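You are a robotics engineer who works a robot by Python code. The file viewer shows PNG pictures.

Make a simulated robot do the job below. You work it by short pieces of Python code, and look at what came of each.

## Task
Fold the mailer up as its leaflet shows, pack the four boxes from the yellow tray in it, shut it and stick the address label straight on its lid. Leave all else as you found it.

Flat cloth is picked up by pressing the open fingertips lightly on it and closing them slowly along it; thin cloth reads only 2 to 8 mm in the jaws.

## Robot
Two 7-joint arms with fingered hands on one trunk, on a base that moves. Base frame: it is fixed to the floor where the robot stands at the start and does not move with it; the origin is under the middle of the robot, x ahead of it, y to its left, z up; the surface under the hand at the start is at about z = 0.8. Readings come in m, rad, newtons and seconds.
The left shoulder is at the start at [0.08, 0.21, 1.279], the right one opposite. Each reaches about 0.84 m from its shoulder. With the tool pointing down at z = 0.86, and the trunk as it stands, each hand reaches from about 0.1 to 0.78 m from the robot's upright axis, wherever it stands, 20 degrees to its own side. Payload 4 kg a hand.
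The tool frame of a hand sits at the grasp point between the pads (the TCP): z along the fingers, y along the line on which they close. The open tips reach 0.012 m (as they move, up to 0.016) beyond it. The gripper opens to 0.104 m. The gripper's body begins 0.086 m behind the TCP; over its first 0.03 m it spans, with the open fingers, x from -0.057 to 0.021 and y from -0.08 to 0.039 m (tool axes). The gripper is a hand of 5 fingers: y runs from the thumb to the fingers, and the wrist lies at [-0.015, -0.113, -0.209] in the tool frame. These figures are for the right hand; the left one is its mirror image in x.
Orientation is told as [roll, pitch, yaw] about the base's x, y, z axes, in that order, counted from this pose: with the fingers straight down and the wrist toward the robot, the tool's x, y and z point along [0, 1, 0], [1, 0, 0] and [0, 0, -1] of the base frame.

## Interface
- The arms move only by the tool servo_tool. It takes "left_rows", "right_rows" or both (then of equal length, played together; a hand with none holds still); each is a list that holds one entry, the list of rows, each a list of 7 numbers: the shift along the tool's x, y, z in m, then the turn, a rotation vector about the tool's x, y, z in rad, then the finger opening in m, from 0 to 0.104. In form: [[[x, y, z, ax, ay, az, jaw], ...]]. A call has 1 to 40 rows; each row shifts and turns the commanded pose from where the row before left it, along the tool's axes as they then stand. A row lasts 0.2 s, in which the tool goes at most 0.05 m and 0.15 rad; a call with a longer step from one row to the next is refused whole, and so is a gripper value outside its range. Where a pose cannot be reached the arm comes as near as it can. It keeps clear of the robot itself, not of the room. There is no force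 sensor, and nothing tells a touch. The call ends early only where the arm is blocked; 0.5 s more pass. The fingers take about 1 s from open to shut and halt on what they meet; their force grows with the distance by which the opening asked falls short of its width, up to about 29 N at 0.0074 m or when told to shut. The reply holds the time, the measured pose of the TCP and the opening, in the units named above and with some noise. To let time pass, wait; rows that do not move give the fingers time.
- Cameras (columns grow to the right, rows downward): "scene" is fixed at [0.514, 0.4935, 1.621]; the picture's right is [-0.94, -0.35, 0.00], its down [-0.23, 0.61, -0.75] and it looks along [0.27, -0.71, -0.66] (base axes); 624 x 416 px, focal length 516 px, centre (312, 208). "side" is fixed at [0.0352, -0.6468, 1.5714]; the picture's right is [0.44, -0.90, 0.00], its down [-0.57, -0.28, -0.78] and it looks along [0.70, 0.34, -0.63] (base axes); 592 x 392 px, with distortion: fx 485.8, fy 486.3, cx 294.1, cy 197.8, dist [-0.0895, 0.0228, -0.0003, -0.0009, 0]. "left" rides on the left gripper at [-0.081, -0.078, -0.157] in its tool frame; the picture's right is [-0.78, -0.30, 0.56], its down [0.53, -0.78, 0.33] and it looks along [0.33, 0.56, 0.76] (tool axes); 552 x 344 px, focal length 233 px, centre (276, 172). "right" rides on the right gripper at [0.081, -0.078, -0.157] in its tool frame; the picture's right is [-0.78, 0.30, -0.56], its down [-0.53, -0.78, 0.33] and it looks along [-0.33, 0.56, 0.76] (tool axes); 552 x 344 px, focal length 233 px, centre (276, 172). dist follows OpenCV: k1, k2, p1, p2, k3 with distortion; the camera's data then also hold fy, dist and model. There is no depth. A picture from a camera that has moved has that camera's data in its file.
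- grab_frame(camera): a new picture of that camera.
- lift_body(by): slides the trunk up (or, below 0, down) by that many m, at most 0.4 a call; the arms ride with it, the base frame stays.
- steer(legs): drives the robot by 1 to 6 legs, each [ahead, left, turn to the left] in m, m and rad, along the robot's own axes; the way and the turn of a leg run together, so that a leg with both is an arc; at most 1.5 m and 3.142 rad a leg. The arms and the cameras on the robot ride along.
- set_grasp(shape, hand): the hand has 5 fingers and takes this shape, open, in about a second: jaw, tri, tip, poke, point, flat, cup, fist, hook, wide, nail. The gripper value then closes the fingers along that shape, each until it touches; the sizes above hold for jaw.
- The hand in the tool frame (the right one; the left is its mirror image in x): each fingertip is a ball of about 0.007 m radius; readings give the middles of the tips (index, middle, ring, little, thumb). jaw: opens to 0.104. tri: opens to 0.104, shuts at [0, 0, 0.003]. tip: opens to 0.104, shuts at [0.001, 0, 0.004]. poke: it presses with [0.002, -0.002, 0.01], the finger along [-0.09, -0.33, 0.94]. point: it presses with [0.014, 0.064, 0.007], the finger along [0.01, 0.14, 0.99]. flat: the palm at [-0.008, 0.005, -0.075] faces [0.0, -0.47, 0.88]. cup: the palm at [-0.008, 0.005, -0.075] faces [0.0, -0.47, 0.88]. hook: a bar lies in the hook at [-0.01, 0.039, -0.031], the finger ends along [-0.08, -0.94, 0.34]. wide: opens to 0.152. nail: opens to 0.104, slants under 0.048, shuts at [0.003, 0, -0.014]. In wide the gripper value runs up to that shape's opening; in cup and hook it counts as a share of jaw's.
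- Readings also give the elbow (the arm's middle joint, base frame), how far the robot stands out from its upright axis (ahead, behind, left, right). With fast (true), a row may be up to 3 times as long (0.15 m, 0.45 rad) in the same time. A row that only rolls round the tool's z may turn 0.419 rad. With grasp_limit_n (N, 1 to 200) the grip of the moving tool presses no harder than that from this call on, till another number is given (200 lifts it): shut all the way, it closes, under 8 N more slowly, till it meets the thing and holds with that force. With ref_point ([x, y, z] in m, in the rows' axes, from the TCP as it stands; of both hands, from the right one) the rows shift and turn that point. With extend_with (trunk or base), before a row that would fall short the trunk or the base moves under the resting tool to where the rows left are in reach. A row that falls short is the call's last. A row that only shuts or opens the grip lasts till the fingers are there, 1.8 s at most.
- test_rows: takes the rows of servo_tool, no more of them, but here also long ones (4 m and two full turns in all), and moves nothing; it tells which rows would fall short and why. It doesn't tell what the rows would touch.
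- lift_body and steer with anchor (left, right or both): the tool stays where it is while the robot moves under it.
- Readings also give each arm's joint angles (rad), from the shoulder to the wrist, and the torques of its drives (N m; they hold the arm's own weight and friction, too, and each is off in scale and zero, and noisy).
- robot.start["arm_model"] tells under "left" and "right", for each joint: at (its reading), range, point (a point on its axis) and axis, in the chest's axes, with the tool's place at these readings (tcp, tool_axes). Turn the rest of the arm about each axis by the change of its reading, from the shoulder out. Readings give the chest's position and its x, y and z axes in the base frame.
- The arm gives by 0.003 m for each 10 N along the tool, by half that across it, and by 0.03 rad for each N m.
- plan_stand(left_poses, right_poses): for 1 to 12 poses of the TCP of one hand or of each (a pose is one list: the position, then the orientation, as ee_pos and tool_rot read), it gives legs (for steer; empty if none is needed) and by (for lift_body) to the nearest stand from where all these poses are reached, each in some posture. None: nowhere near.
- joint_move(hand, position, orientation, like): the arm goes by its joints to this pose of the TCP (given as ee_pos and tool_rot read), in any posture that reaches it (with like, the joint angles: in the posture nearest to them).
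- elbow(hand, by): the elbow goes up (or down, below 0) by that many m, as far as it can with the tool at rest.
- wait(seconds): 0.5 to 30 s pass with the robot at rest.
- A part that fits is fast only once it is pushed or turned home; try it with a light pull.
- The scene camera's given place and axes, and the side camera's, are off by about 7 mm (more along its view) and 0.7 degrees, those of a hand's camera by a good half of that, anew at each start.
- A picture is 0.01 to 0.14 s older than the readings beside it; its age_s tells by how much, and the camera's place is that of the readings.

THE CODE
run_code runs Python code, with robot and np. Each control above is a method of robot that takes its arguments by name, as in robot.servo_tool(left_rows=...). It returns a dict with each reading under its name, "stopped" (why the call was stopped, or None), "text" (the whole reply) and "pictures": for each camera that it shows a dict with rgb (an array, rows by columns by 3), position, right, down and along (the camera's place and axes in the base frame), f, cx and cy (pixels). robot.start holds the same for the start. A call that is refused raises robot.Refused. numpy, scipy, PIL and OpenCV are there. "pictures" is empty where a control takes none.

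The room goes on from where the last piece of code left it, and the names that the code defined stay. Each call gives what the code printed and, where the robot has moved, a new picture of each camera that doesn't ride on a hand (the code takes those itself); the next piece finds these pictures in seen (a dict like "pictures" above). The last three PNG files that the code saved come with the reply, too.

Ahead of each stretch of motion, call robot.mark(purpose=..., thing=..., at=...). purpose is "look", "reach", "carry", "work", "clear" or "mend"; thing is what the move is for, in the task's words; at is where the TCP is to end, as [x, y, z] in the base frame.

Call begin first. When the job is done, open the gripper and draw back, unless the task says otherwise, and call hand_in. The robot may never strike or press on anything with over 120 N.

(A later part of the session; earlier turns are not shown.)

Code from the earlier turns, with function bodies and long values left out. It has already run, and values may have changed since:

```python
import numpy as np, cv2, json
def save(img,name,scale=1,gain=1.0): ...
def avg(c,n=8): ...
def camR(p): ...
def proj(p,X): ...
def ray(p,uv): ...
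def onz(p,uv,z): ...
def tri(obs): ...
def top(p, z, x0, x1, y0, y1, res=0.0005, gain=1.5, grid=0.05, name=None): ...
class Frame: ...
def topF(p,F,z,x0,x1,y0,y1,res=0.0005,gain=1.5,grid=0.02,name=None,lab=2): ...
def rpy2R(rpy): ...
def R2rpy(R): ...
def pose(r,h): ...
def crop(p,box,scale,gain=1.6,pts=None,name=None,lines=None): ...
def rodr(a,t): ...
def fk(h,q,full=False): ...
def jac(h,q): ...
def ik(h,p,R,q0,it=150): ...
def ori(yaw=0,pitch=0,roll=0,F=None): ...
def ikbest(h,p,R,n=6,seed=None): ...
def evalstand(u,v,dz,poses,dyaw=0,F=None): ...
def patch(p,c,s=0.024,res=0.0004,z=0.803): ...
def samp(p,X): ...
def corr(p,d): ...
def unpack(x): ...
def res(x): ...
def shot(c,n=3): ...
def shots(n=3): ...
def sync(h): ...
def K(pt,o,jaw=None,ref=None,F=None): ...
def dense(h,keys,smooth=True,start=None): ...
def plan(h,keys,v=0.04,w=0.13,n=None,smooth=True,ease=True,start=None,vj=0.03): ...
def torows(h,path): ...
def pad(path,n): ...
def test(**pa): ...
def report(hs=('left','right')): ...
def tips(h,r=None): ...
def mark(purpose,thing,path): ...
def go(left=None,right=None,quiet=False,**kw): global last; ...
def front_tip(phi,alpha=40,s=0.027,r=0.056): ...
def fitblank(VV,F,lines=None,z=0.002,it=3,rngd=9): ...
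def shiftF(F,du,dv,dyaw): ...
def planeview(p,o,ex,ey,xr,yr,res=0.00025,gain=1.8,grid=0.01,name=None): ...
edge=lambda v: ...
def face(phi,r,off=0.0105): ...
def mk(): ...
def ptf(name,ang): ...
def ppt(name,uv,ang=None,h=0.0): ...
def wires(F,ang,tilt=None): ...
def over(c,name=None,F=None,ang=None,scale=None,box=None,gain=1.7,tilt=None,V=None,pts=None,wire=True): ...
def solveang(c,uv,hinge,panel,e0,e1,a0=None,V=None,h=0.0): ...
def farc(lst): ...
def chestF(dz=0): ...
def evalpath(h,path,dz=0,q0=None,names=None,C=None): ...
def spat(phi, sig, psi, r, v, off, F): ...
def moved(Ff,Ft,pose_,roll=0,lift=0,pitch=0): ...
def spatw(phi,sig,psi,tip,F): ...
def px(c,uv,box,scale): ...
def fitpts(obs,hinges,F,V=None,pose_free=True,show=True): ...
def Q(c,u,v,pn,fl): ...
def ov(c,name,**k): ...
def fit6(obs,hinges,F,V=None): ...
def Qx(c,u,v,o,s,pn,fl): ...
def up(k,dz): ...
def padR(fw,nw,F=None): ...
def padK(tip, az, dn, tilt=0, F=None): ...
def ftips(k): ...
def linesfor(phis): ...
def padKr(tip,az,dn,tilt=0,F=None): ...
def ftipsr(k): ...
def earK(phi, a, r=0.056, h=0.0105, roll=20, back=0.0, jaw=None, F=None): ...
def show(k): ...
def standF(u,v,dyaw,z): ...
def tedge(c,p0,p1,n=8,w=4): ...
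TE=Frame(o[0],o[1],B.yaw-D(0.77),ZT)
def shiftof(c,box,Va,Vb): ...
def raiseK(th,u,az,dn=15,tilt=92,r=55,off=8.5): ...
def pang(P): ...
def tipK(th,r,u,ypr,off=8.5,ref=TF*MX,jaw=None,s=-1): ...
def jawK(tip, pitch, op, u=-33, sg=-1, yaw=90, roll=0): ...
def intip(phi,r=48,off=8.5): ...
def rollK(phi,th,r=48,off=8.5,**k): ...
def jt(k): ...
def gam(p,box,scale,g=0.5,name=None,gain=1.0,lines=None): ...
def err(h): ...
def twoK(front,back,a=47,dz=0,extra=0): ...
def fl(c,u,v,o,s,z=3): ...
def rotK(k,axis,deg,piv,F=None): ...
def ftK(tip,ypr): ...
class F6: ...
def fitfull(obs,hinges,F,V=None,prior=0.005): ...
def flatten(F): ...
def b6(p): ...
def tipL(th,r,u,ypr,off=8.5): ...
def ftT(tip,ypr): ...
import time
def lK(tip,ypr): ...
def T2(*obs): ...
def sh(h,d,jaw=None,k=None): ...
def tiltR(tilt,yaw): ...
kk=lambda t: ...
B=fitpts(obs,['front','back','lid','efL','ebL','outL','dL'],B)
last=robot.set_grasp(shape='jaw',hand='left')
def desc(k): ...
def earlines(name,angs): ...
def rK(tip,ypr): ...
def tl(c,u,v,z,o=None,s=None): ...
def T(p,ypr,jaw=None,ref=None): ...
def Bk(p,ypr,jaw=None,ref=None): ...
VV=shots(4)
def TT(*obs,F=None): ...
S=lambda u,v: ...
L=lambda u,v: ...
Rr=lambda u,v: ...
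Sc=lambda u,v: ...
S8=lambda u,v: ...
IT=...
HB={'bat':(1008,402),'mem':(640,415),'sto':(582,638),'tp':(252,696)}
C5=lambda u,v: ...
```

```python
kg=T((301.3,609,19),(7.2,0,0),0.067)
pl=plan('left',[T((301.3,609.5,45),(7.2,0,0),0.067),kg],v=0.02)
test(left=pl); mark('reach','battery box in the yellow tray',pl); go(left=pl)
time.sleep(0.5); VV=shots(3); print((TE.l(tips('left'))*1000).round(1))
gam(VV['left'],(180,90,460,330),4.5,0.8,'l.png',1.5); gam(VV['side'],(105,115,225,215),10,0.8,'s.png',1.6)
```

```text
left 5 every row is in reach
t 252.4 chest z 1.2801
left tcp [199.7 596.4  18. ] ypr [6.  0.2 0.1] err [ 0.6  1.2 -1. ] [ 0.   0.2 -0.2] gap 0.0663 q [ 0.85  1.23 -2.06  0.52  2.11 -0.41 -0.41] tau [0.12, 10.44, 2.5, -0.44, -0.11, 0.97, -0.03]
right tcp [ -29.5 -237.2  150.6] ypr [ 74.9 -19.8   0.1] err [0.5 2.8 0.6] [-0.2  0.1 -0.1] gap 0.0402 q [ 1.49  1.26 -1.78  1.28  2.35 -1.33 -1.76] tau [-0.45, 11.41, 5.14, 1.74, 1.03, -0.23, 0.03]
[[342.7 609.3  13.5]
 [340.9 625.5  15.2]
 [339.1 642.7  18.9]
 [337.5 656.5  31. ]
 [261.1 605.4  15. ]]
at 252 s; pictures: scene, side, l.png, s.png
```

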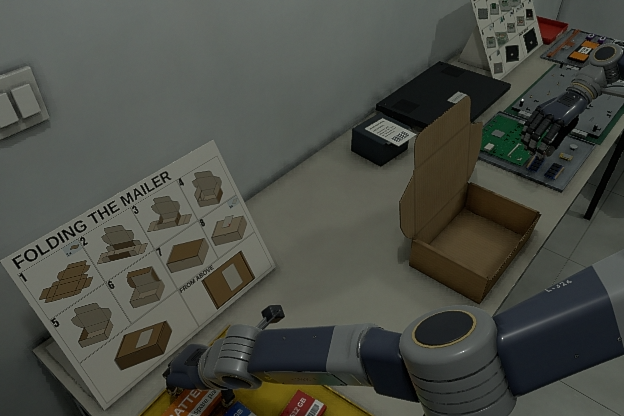

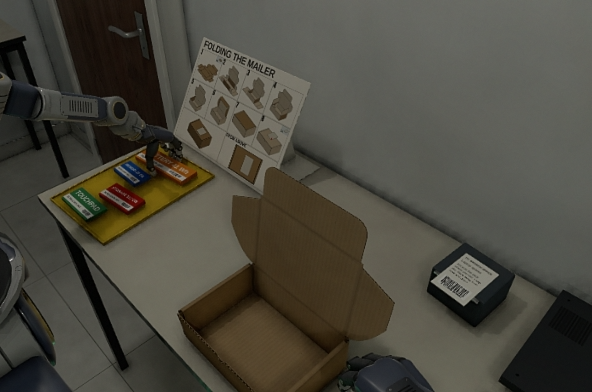

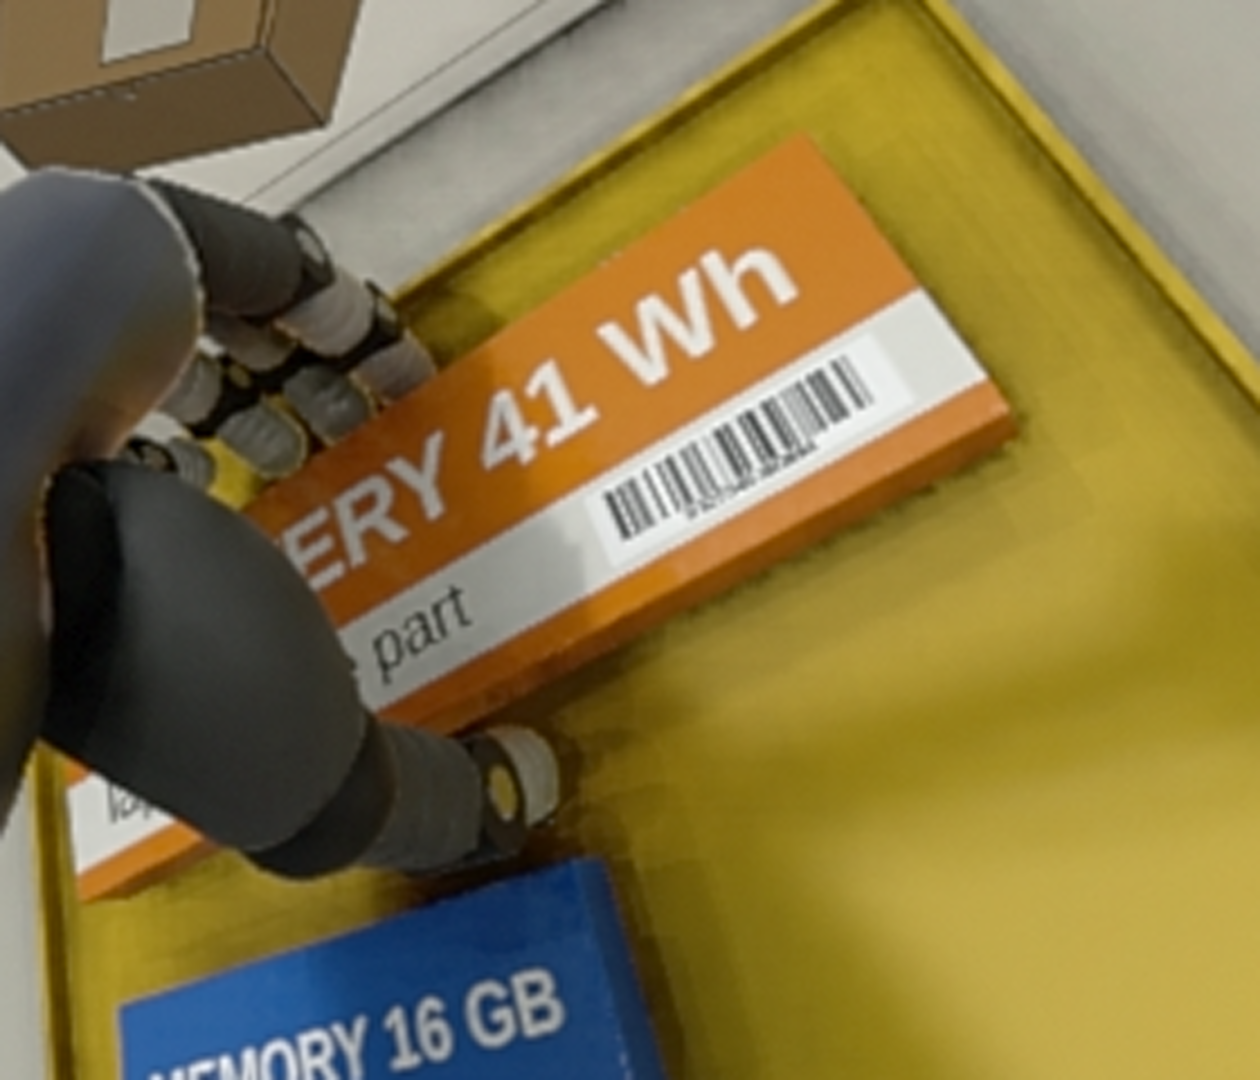

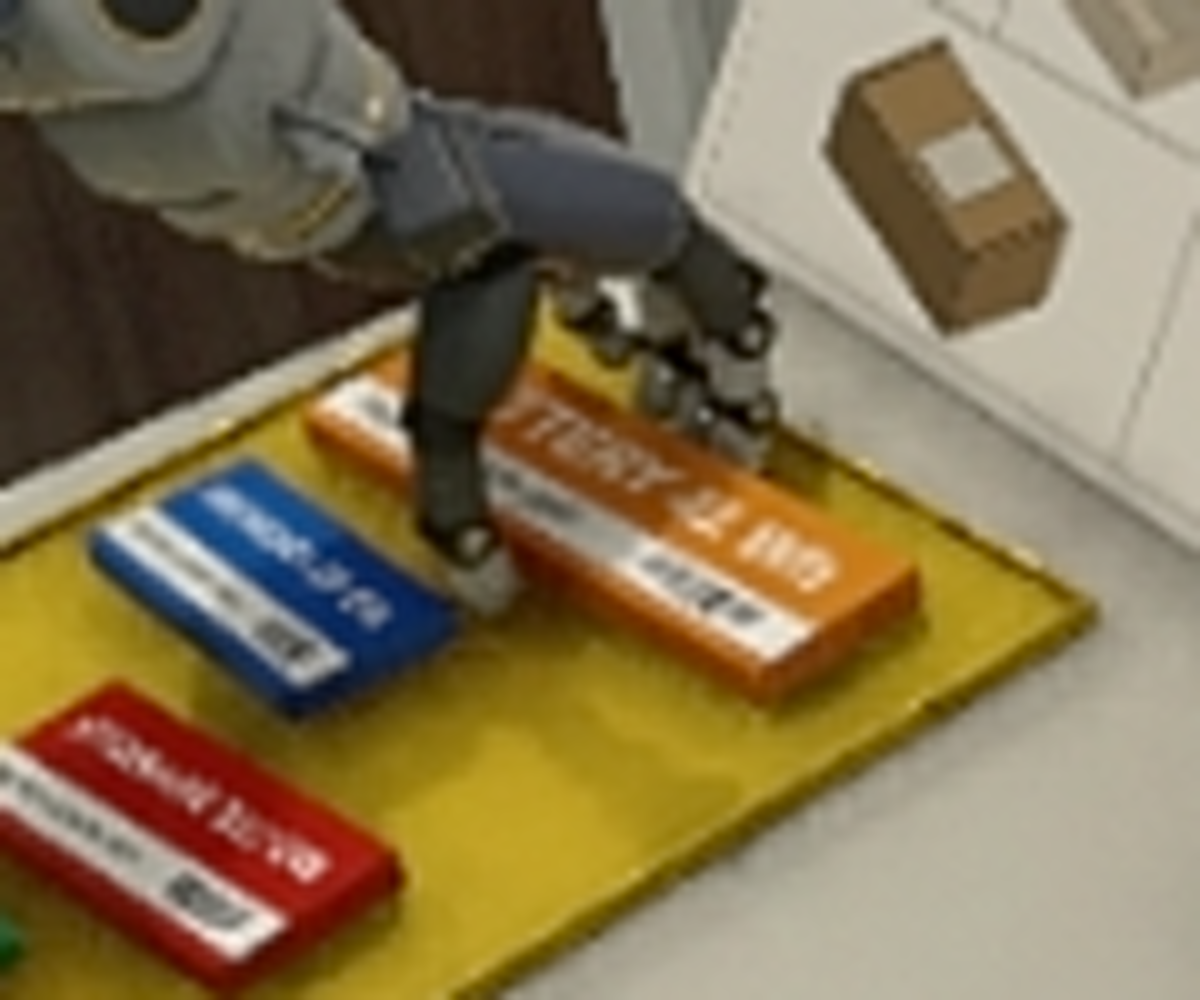

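```python
k1=T((301.3,609,21),(7.2,0,0),0.058); k2=(k1[0],k1[1],0.0)
mark('reach','battery box in the yellow tray',[k2]); go(left=[k1,k2],grasp_limit_n=15,quiet=True)
print(last['left_finger_gap'],(TE.l(tips('left'))*1000).round(1))
pl=plan('left',[T((301,608,40),(7,0,0),0.0),T((288,596,78),(6,0,0),0.0)],v=0.02)
mark('carry','battery box',pl); go(left=pl)
time.sleep(0.4); VV=shots(3); print((TE.l(tips('left'))*1000).round(1))
gam(VV['left'],(180,90,460,330),4.5,0.8,'l.png',1.5); gam(VV['side'],(85,95,225,225),9,0.8,'s.png',1.6); ov('scene','c.png')
```

```text
0.0514 [[336.9 607.1  17.4]
 [334.7 624.2  16.6]
 [333.4 640.8  21.2]
 [328.5 655.   32.9]
 [268.7 605.   18.3]]
t 255.5 chest z 1.2803
left tcp [185.9 583.1  79.4] ypr [5.3 0.1 0.2] err [0.3 0.7 1.4] [0.2 0.1 0.2] gap 0.0505 q [ 0.95  1.45 -2.22  0.86  2.01 -0.36 -0.11] tau [0.18, 10.13, 4.1, -2.16, -0.02, 1.07, -0.06]
right tcp [ -29.4 -237.   150.6] ypr [ 74.9 -19.8   0.1] err [0.6 3.  0.6] [-0.2  0.1 -0.1] gap 0.0402 q [ 1.49  1.25 -1.79  1.28  2.35 -1.33 -1.76] tau [-0.6, 11.71, 5.12, 1.66, 1.03, -0.19, 0.04]
[[322.1 594.3  75.7]
 [320.1 611.4  75. ]
 [318.2 628.4  79.6]
 [314.3 642.2  91.4]
 [254.5 591.9  76.1]]
at 255 s; pictures: scene, side, l.png, s.png, c.png
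```

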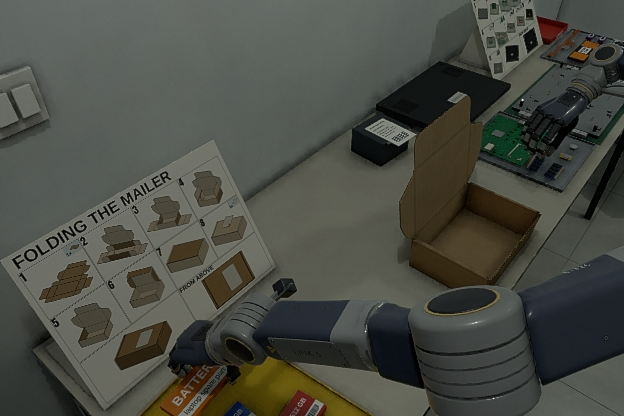

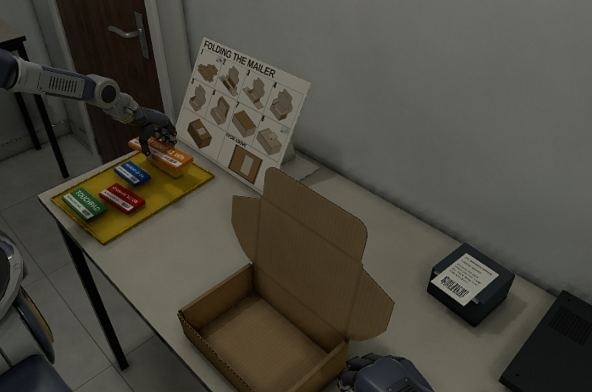

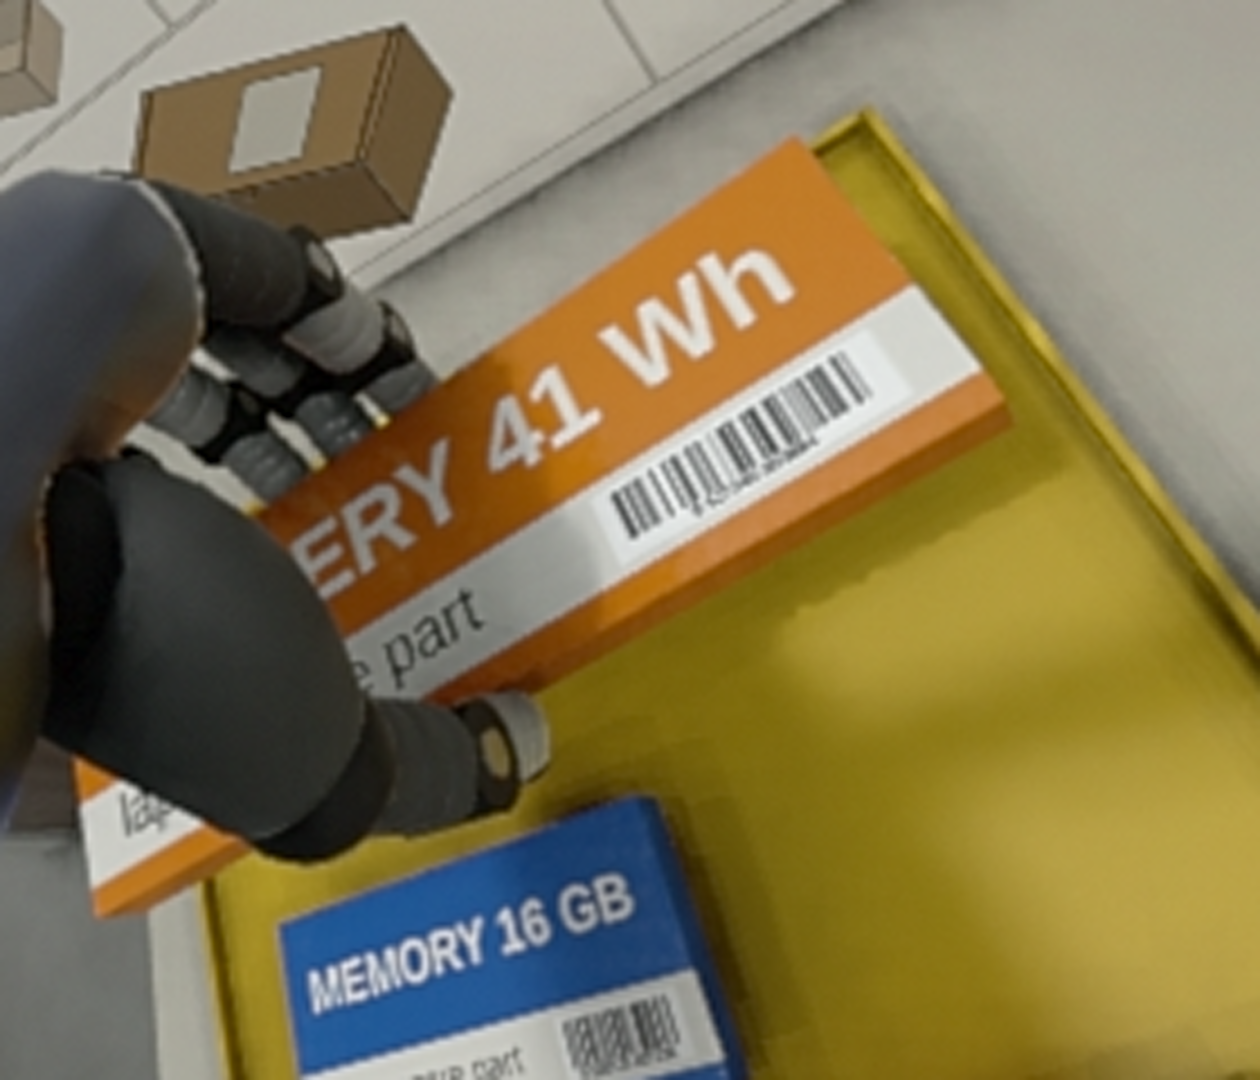

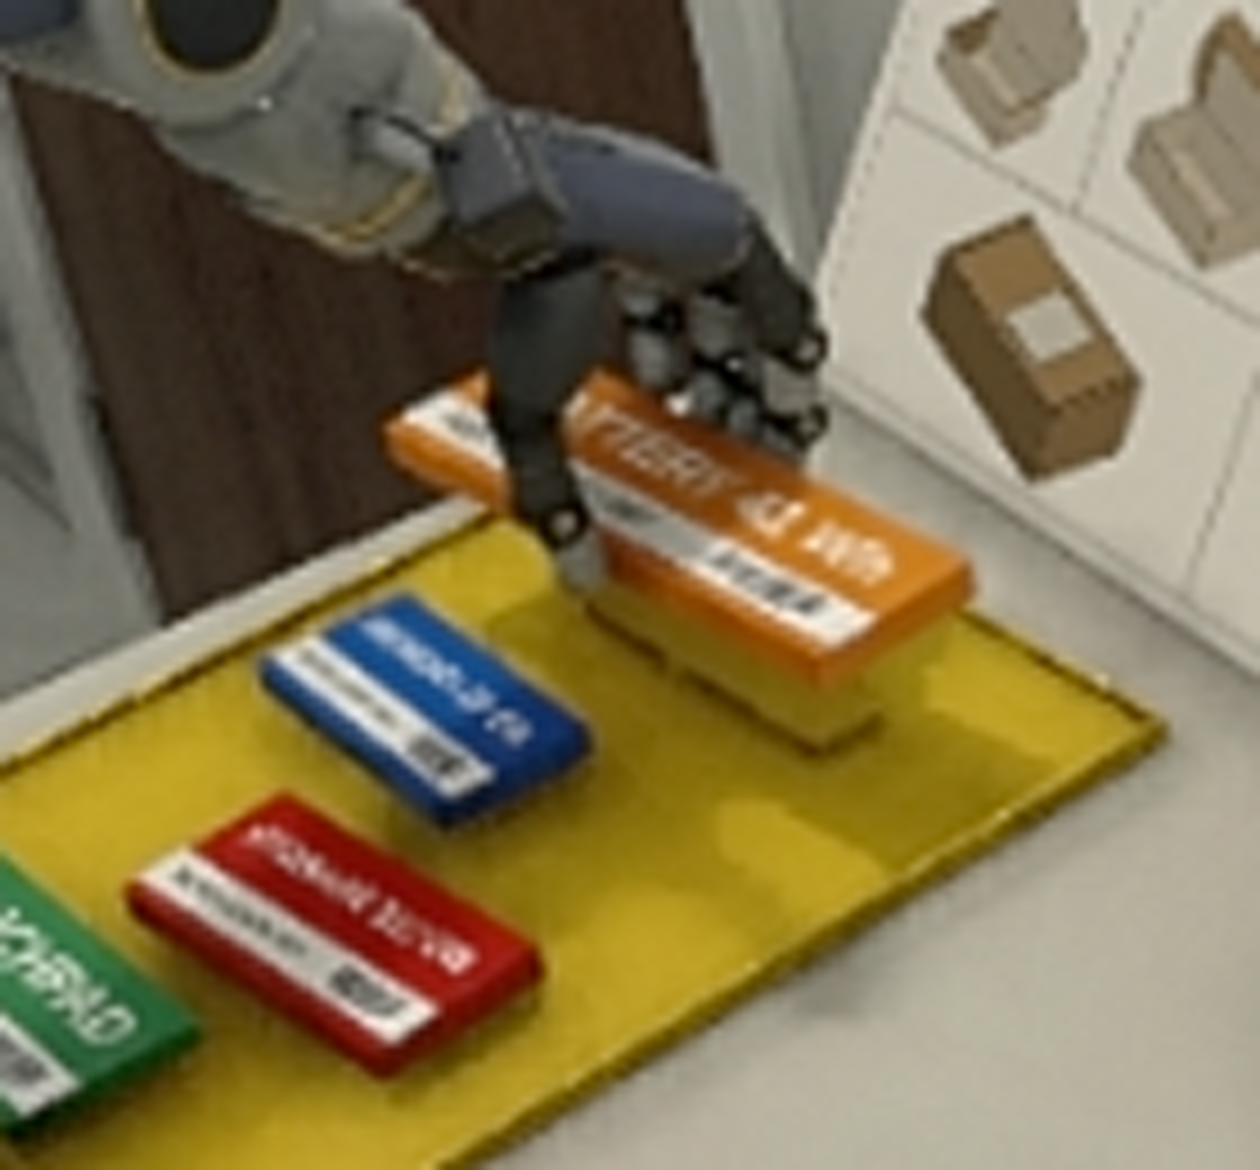

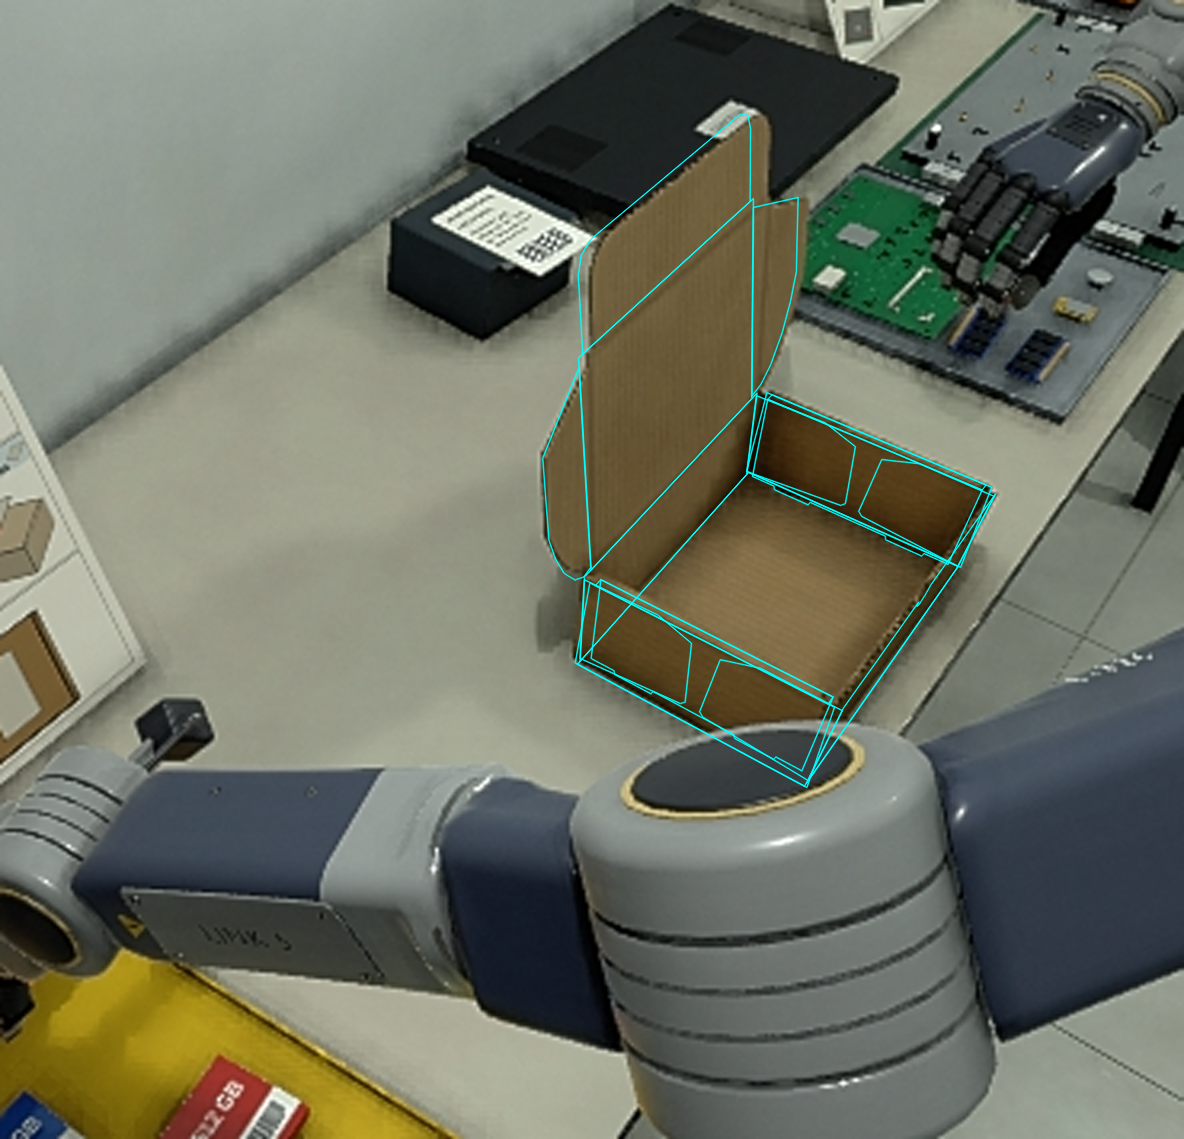

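```python
obs=[Q('side',397,857,'front',(-156.5,122.4)),Q('side',651,692,'back',(156.3,122.4)),Q('side',584,460,'dL',(287,180)),Q('side',1139,824,'dR',(287,-180)),Q('side',979,946,'back',(156.3,-122.4)),Q('side',424,938,'floor',(-82,126)),
Q('scene',586,577,'back',(156.3,122.4)),Q('scene',577,660,'outL',(83,126)),Q('scene',995,493,'front',(-156.5,-122.4)),Q('scene',543,458,'dL',(287,180)),Q('scene',808,198,'dR',(287,-180)),Q('scene',760,394,'back',(156.3,-122.4)),Q('scene',843,708,'front',(-156.5,122.4))]
B=fitpts(obs,['front','back','lid','dL','dR'],B); print(TE.l(B.o)*1000,np.degrees(B.yaw-TE.yaw))
pl=plan('left',[T((215,490,112),(4,0,0),0.0),Bk((25,330,122),(1,0,0),0.0),Bk((6,130,120),(0,0,0),0.0),Bk((6,0,108),(0,0,0),0.0)],v=0.045)
test(left=pl); mark('carry','battery box',pl); go(left=pl)
time.sleep(0.4); VV=shots(3); ov('left','l.png'); ov('side','s.png'); ov('right','r.png')
```

```text
shift [ 0.8 -1.9] -0.57 {'front': 85.7, 'back': 85.4, 'lid': -3.6, 'dL': 5.7, 'dR': -2.1} res [2.4 0.3 0.4 1.6 0.7 0.7 1.1 0.9 0.2 0.5 0.4 0.7 1.1]
[112.91642598   8.75462955   0.        ] 0.37306611304984344
left 16 every row is in reach
t 259.9 chest z 1.2786
left tcp [  6.3  -2.6 108.1] ypr [ 0.2 -0.2 -0.1] err [ 0.3 -2.6  0.1] [-0.1 -0.2  0.2] gap 0.0504 q [-0.09  1.1  -1.64  1.47  0.45 -1.51  1.67] tau [0.42, 7.57, 4.62, 4.24, -1.33, -0.13, 0.01]
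right tcp [ -29.4 -236.8  151.4] ypr [ 75.4 -19.8   0.1] err [-0.9  1.6  1.4] [-0.2  0.1 -0.1] gap 0.0402 q [ 1.49  1.27 -1.8   1.28  2.37 -1.32 -1.77] tau [-0.53, 11.36, 5.17, 1.58, 1.02, -0.21, 0.02]
at 260 s; pictures: scene, side, l.png, s.png, r.png
```

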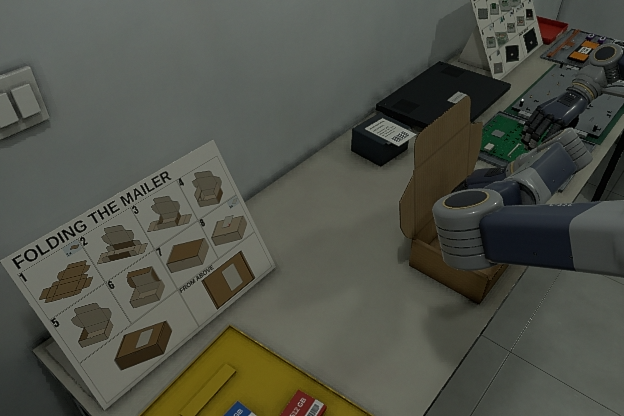

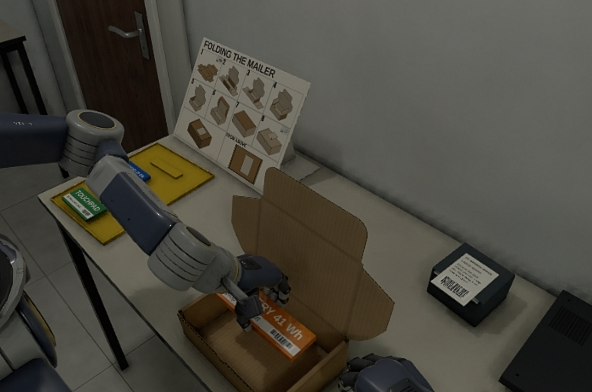

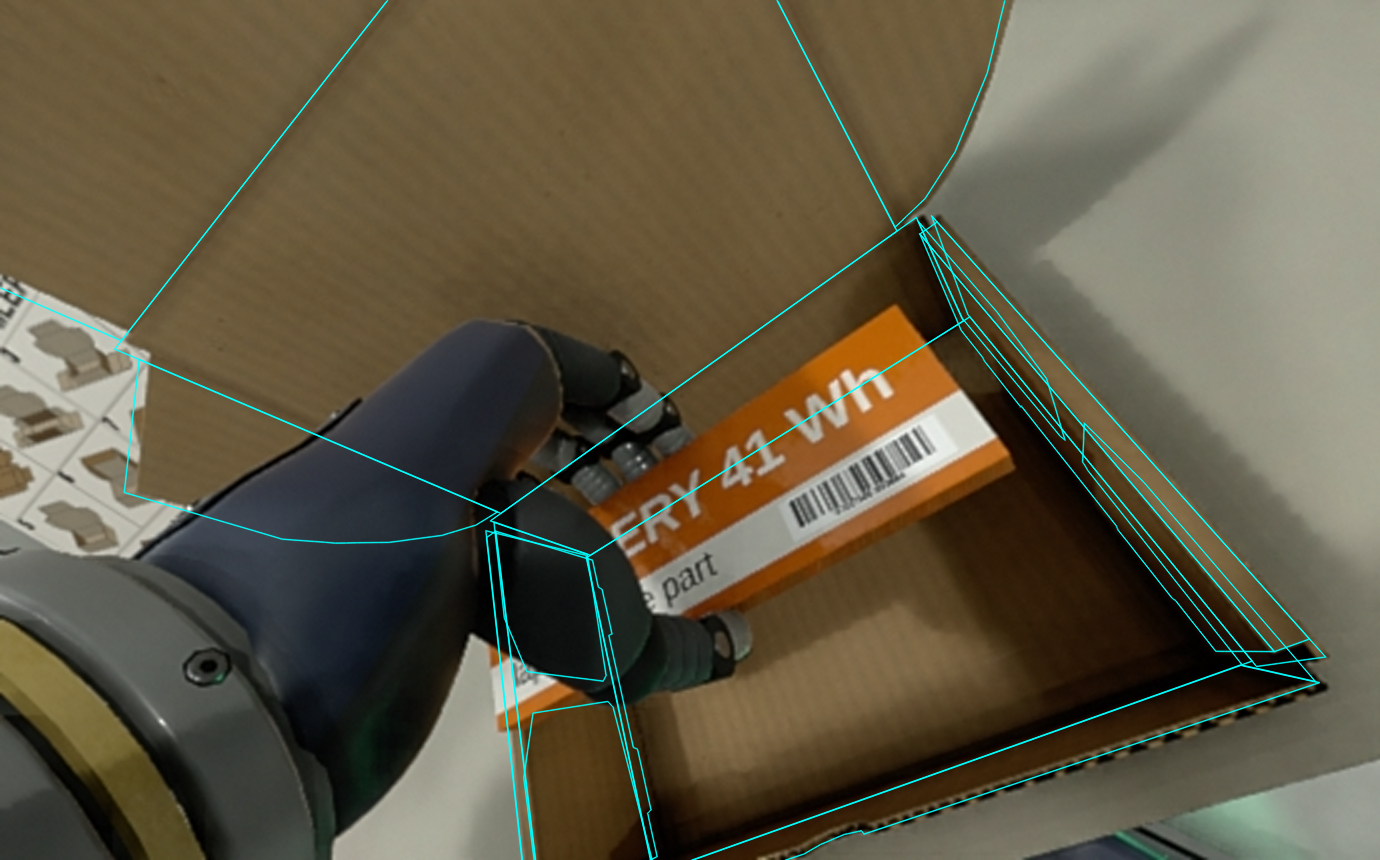

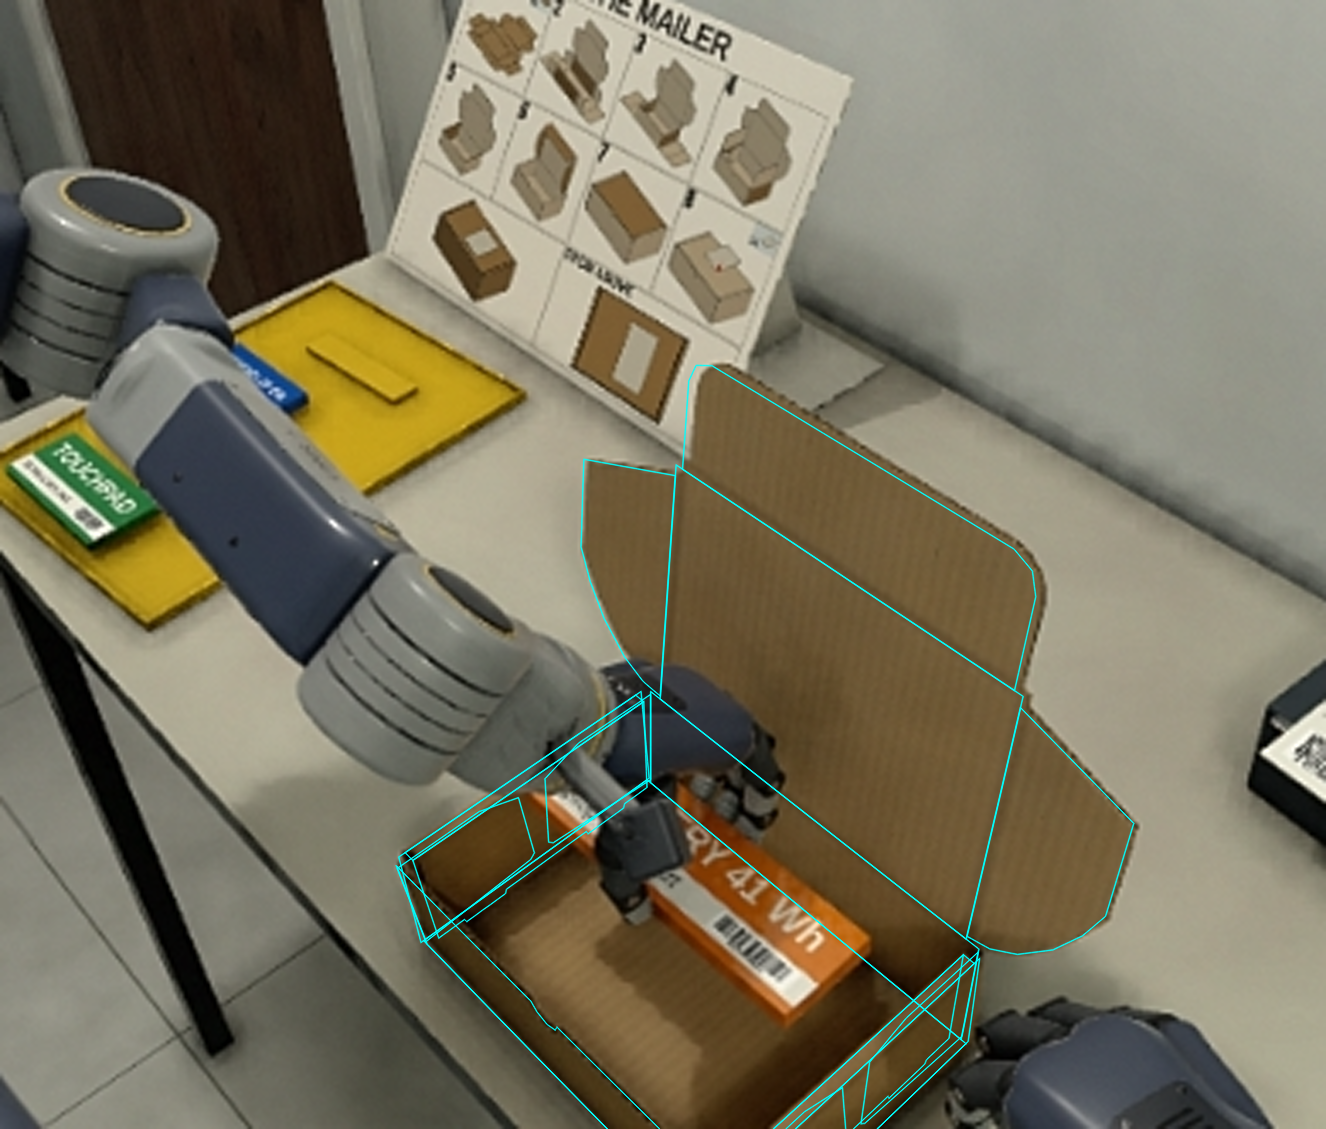

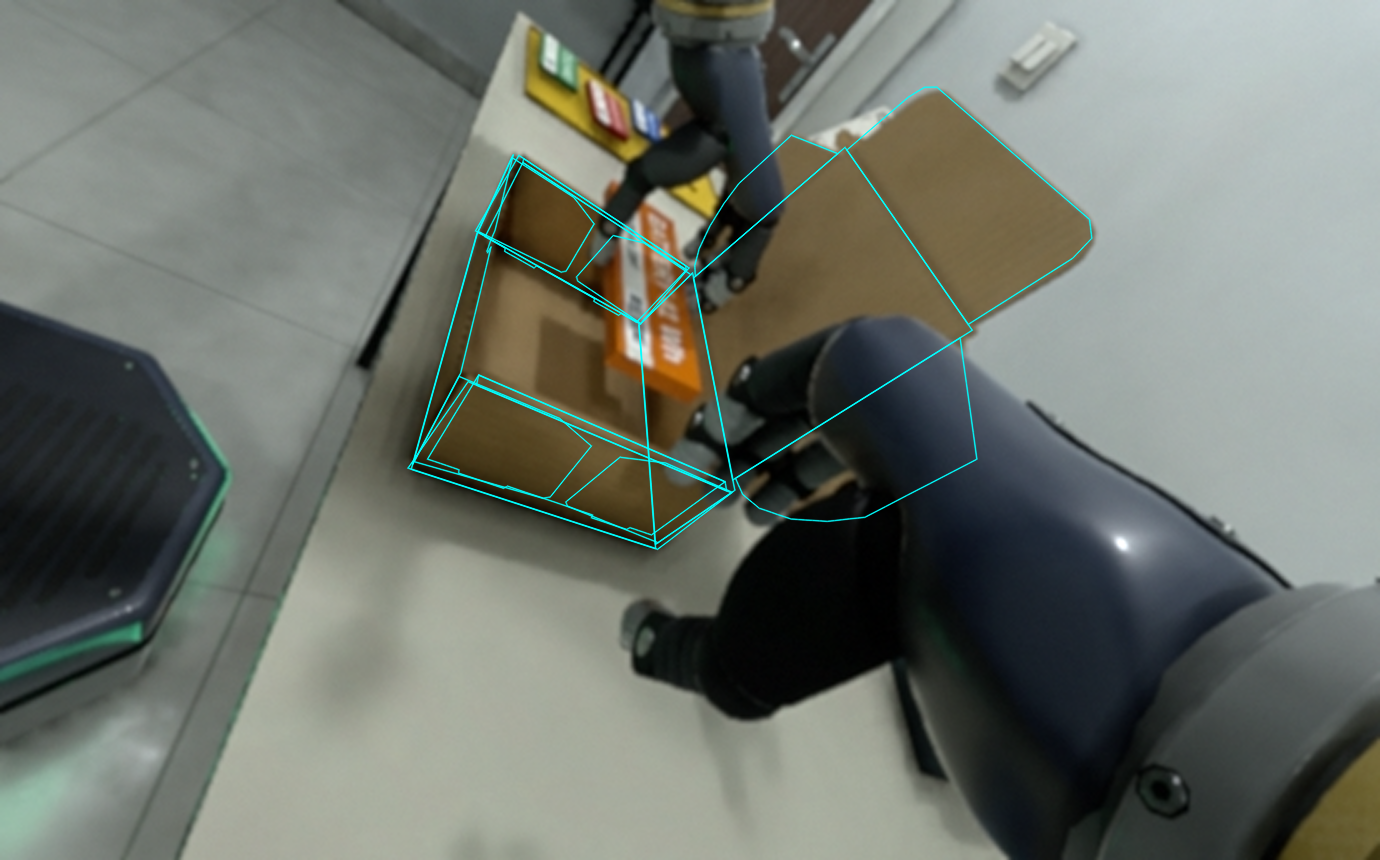

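```python
print('BR',TT(L(894,304),S(869,940),Rr(699,388),F=B)); print('FR',TT(L(1010,457),S(787,1010),Rr(607,349),F=B)); print('FL',TT(L(499,722),Rr(607,187),F=B))
print('FRb',TT(L(1015,467),S(787,1024),Rr(606,362),F=B))
print((B.l(tips('left'))*1000).round(1))
```

```text
BR (array([ 33. , -96.4, 113.2]), array([0.6, 1.5, 1.3]))
FR (array([-22.6, -96.4, 109.7]), array([0.6, 4.2, 4.3]))
FL (array([-21.7,  96.8, 106.6]), array([1.9, 1.9]))
FRb (array([-21.8, -97.1, 101.5]), array([1. , 2. , 1.1]))
[[ 39.7  -8.6 104.6]
 [ 39.5   8.6 103.8]
 [ 39.3  25.7 108.3]
 [ 36.9  39.9 120.1]
 [-27.6  -3.2 105.4]]
at 260 s; pictures: none, as the robot has not moved
```

```python
EST={}
for n,z in (('mem',20),('sto',20.5),('tp',19)):
    X=np.array([tl('side',*p,z,(55,135),8) for p in IT[n]]); d=(X[0]+X[1]-X[2]-X[3])/2; w=(X[1]+X[2]-X[0]-X[3])/2
    EST[n]=(X.mean(0),np.degrees(np.arctan2(-d[0],d[1]))); print(n,X.mean(0).round(1),np.linalg.norm(d).round(),abs(np.cross(d/np.linalg.norm(d),w)).round(),EST[n][1].round(1),X[2],X[3])
p1=plan('left',[Bk((6,2,40),(0,0,0),0.0)],v=0.028); p1+=plan('left',[Bk((6,2,15),(0,0,0),0.0)],v=0.01,start=p1[-1])
mark('carry','battery box',p1); go(left=p1,quiet=True); print(err('left').round(1))
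k=p1[-1]; p2=[(k[0],k[1],0.066)]
mark('clear','battery box',[Bk((6,2,100),(0,0,0))]); go(left=p2,quiet=True); print(last['left_finger_gap'])
c,y=EST['tp']
p3=plan('left',[Bk((6,2,50),(0,0,0),0.067),Bk((5,15,102),(0,0,0),0.067),Bk((-2,140,122),(0,0,0),0.067),T((88,430,115),(2,0,0),0.067),T((c[0],c[1]-6,80),(y,0,0),0.067)],v=0.048)
test(left=p3); mark('reach','touchpad box in the yellow tray',p3); go(left=p3)
time.sleep(0.5); VV=shots(3); gam(VV['left'],(0,0,552,344),2.5,0.8,'l.png',1.4); ov('side','s.png')
```

```text
mem [219.  641.9] 101.0 49.0 3.4 [246.8 593.1] [197.3 589.7]
sto [147.2 566.5] 115.0 54.0 8.0 [181.4 513. ] [129.  505.8]
tp [ 68.4 614.4] 125.0 55.0 3.2 [ 99.6 552.1] [ 44.2 552.2]
[-0.1  0.5  0.5]
0.0695
left 16 every row is in reach
t 267.8 chest z 1.2804
left tcp [-40.1 598.9  82.9] ypr [ 2.6  0.1 -0.1] err [ 0.5 -1.   2.9] [-0.1  0.1 -0.2] gap 0.0669 q [ 1.48  1.7  -2.52  1.57  0.64  0.03  1.13] tau [0.35, 7.54, 3.82, 0.29, -0.07, 0.42, 0.05]
right tcp [ -29.3 -235.8  151.2] ypr [ 75.4 -19.8   0.1] err [-0.8  2.6  1.2] [-0.2  0.1 -0.1] gap 0.0402 q [ 1.49  1.26 -1.8   1.28  2.36 -1.32 -1.77] tau [-0.59, 11.49, 5.1, 1.66, 1.03, -0.2, 0.04]
at 268 s; pictures: scene, side, l.png, s.png
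```

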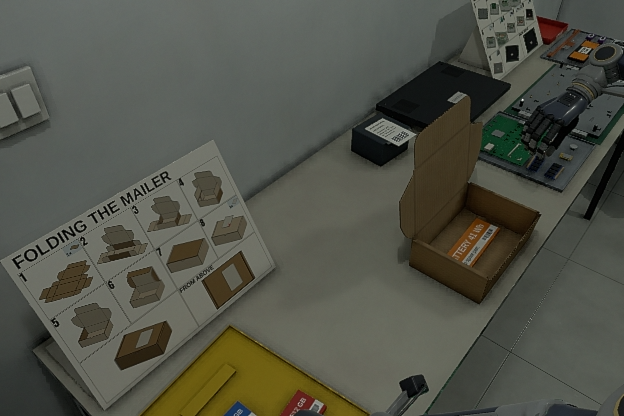

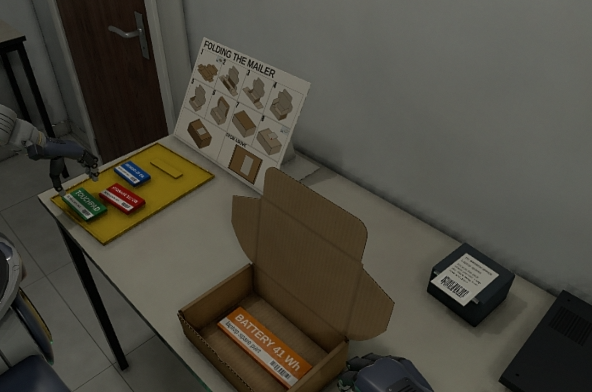

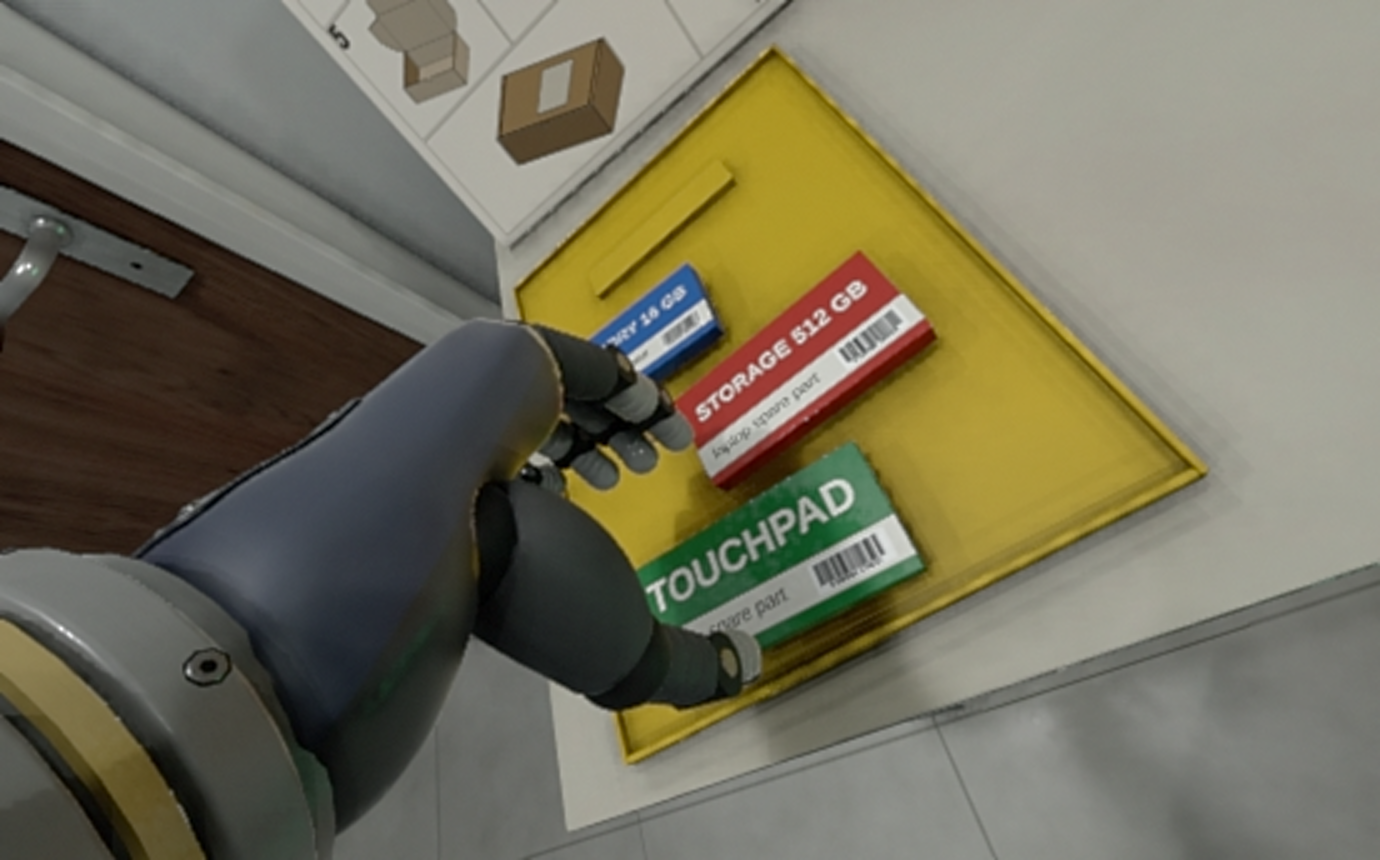

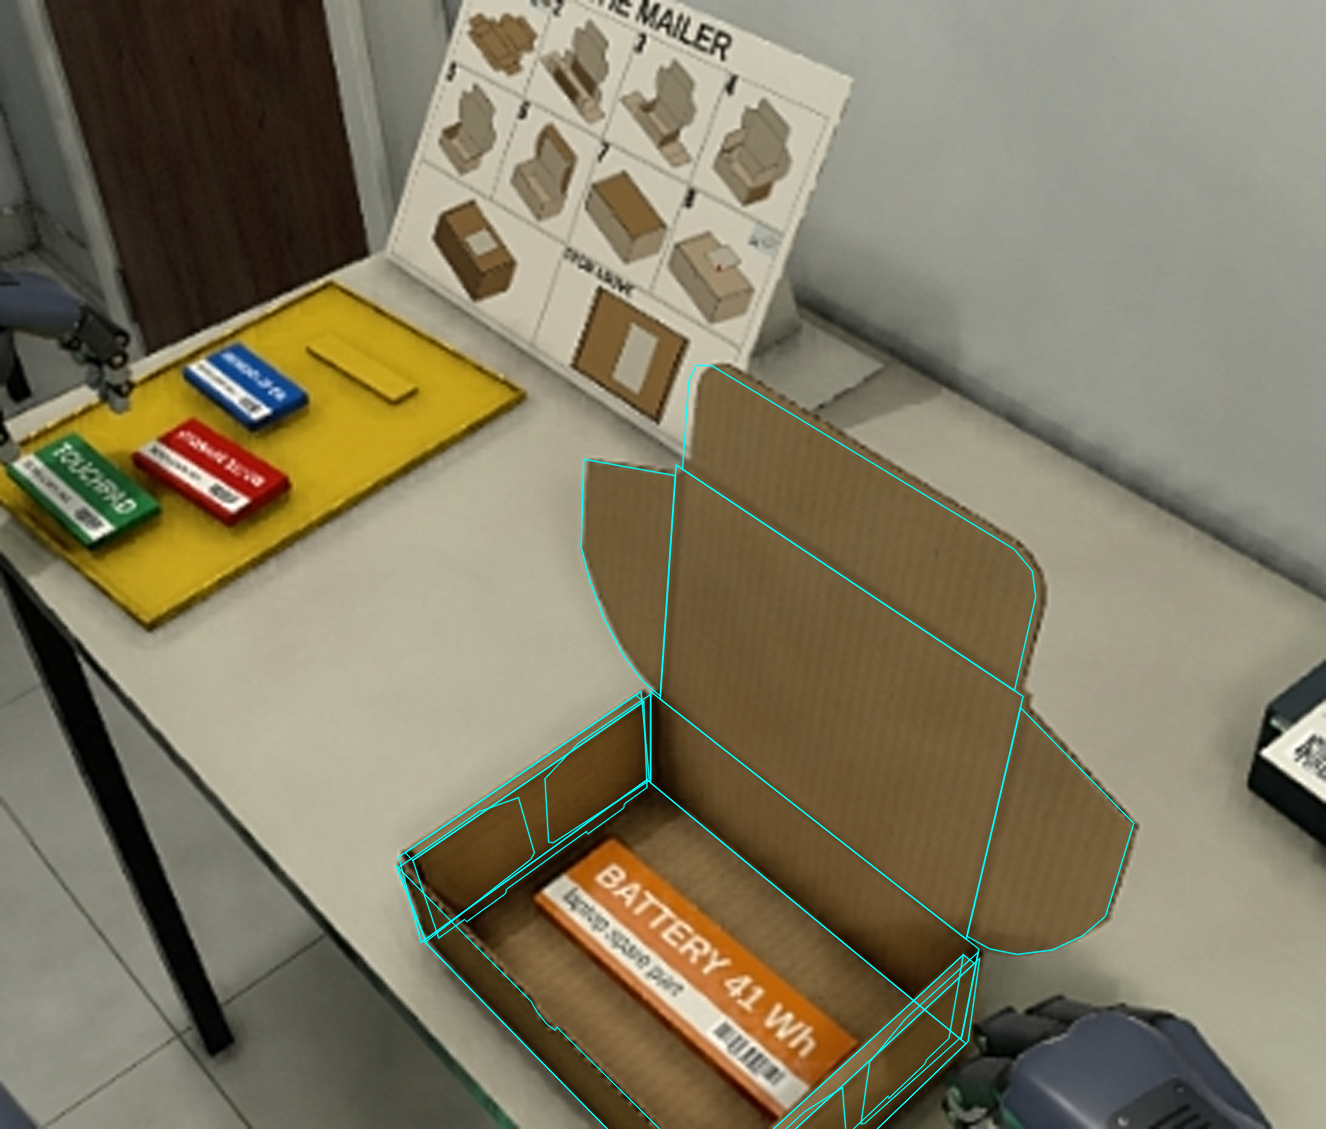

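```python
print('tp BR',TT(L(852,441),S8(420,592)),'FR',TT(L(924,565),S8(250,678)))
print('sto BR',TT(L(861,251),S8(722,525)),'FR',TT(L(935,328),S8(582,615)),'FL',TT(L(712,480),S8(353,472)))
print('mem BR',TT(L(692,264),S8(768,325)),'FR',TT(L(722,325),S8(640,395)))
f=lambda u,v,z: tl('left',u,v,z,(0,0),2.5)
print('tp',f(852,441,18),f(924,565,18),f(637,571,18),f(766,643,18)); print('sto',f(861,251,20),f(935,328,20),f(712,480,20))
print('rim',f(1200,470,7),f(630,757,7),f(760,688,7))
print('battery in box',[fl('side',u,v,(60,60),3.4,15) for u,v in [(611,839),(536,897),(857,1045)]])
```

```text
tp BR (array([101.2, 556.7,  15.4]), array([0.1, 0.1])) FR (array([ 43.8, 552.5,  18.7]), array([0.4, 0.4]))
sto BR (array([182. , 514.7,  19. ]), array([0.2, 0.2])) FR (array([128.1, 506.7,  18.8]), array([1.5, 1.5])) FL (array([113.7, 620.9,  19.7]), array([1.5, 1.5]))
mem BR (array([246.5, 594.1,  17.7]), array([1.6, 1.6])) FR (array([196.7, 591.2,  17. ]), array([2.1, 2.1]))
tp [100.  556.3] [ 43.6 552.7] [ 93.2 674.7] [ 39.9 621.5]
sto [180.9 514.6] [125.7 506.7] [115.3 621.3]
rim [ 39.6 464.9] [ 19.8 707.7] [ 26.9 635.3]
battery in box [array([31.1, 97.5]), array([-24.1,  96. ]), array([ 34.7, -91.9])]
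at 268 s; pictures: none, as the robot has not moved
```

```python
kg=T((66.6,631,19.5),(3.3,0,0),0.064)
pl=plan('left',[T((66.6,629,48),(3.3,0,0),0.064),T((66.6,631,30),(3.3,0,0),0.064),kg],v=0.016)
test(left=pl); mark('reach','touchpad box in the yellow tray',pl); go(left=pl)
time.sleep(0.5); VV=shots(3); print((TE.l(tips('left'))*1000).round(1))
gam(VV['left'],(180,90,460,330),4.5,0.8,'l.png',1.5); gam(VV['side'],(30,140,150,240),10,0.8,'s.png',1.6)
```

```text
left 6 every row is in reach
t 269.3 chest z 1.2805
left tcp [-42.5 622.1  20.2] ypr [ 2.9  0.1 -0.1] err [-0.3 -0.4  0.7] [-0.1  0.1  0. ] gap 0.0648 q [ 1.46  1.51 -2.55  1.35  0.6   0.09  1.08] tau [0.8, 6.79, 2.9, 0.74, -0.17, 0.33, -0.12]
right tcp [ -29.2 -235.7  151.3] ypr [ 75.4 -19.7  -0.1] err [-0.8  2.7  1.3] [-0.3 -0.  -0.2] gap 0.0402 q [ 1.49  1.26 -1.8   1.28  2.36 -1.32 -1.77] tau [-0.6, 11.33, 5.13, 1.56, 1.0, -0.19, 0.02]
[[105.2 626.6  17.2]
 [104.7 643.1  16.5]
 [104.6 660.9  19.8]
 [104.9 676.1  32. ]
 [ 26.4 627.7  16.8]]
at 269 s; pictures: scene, side, l.png, s.png
```

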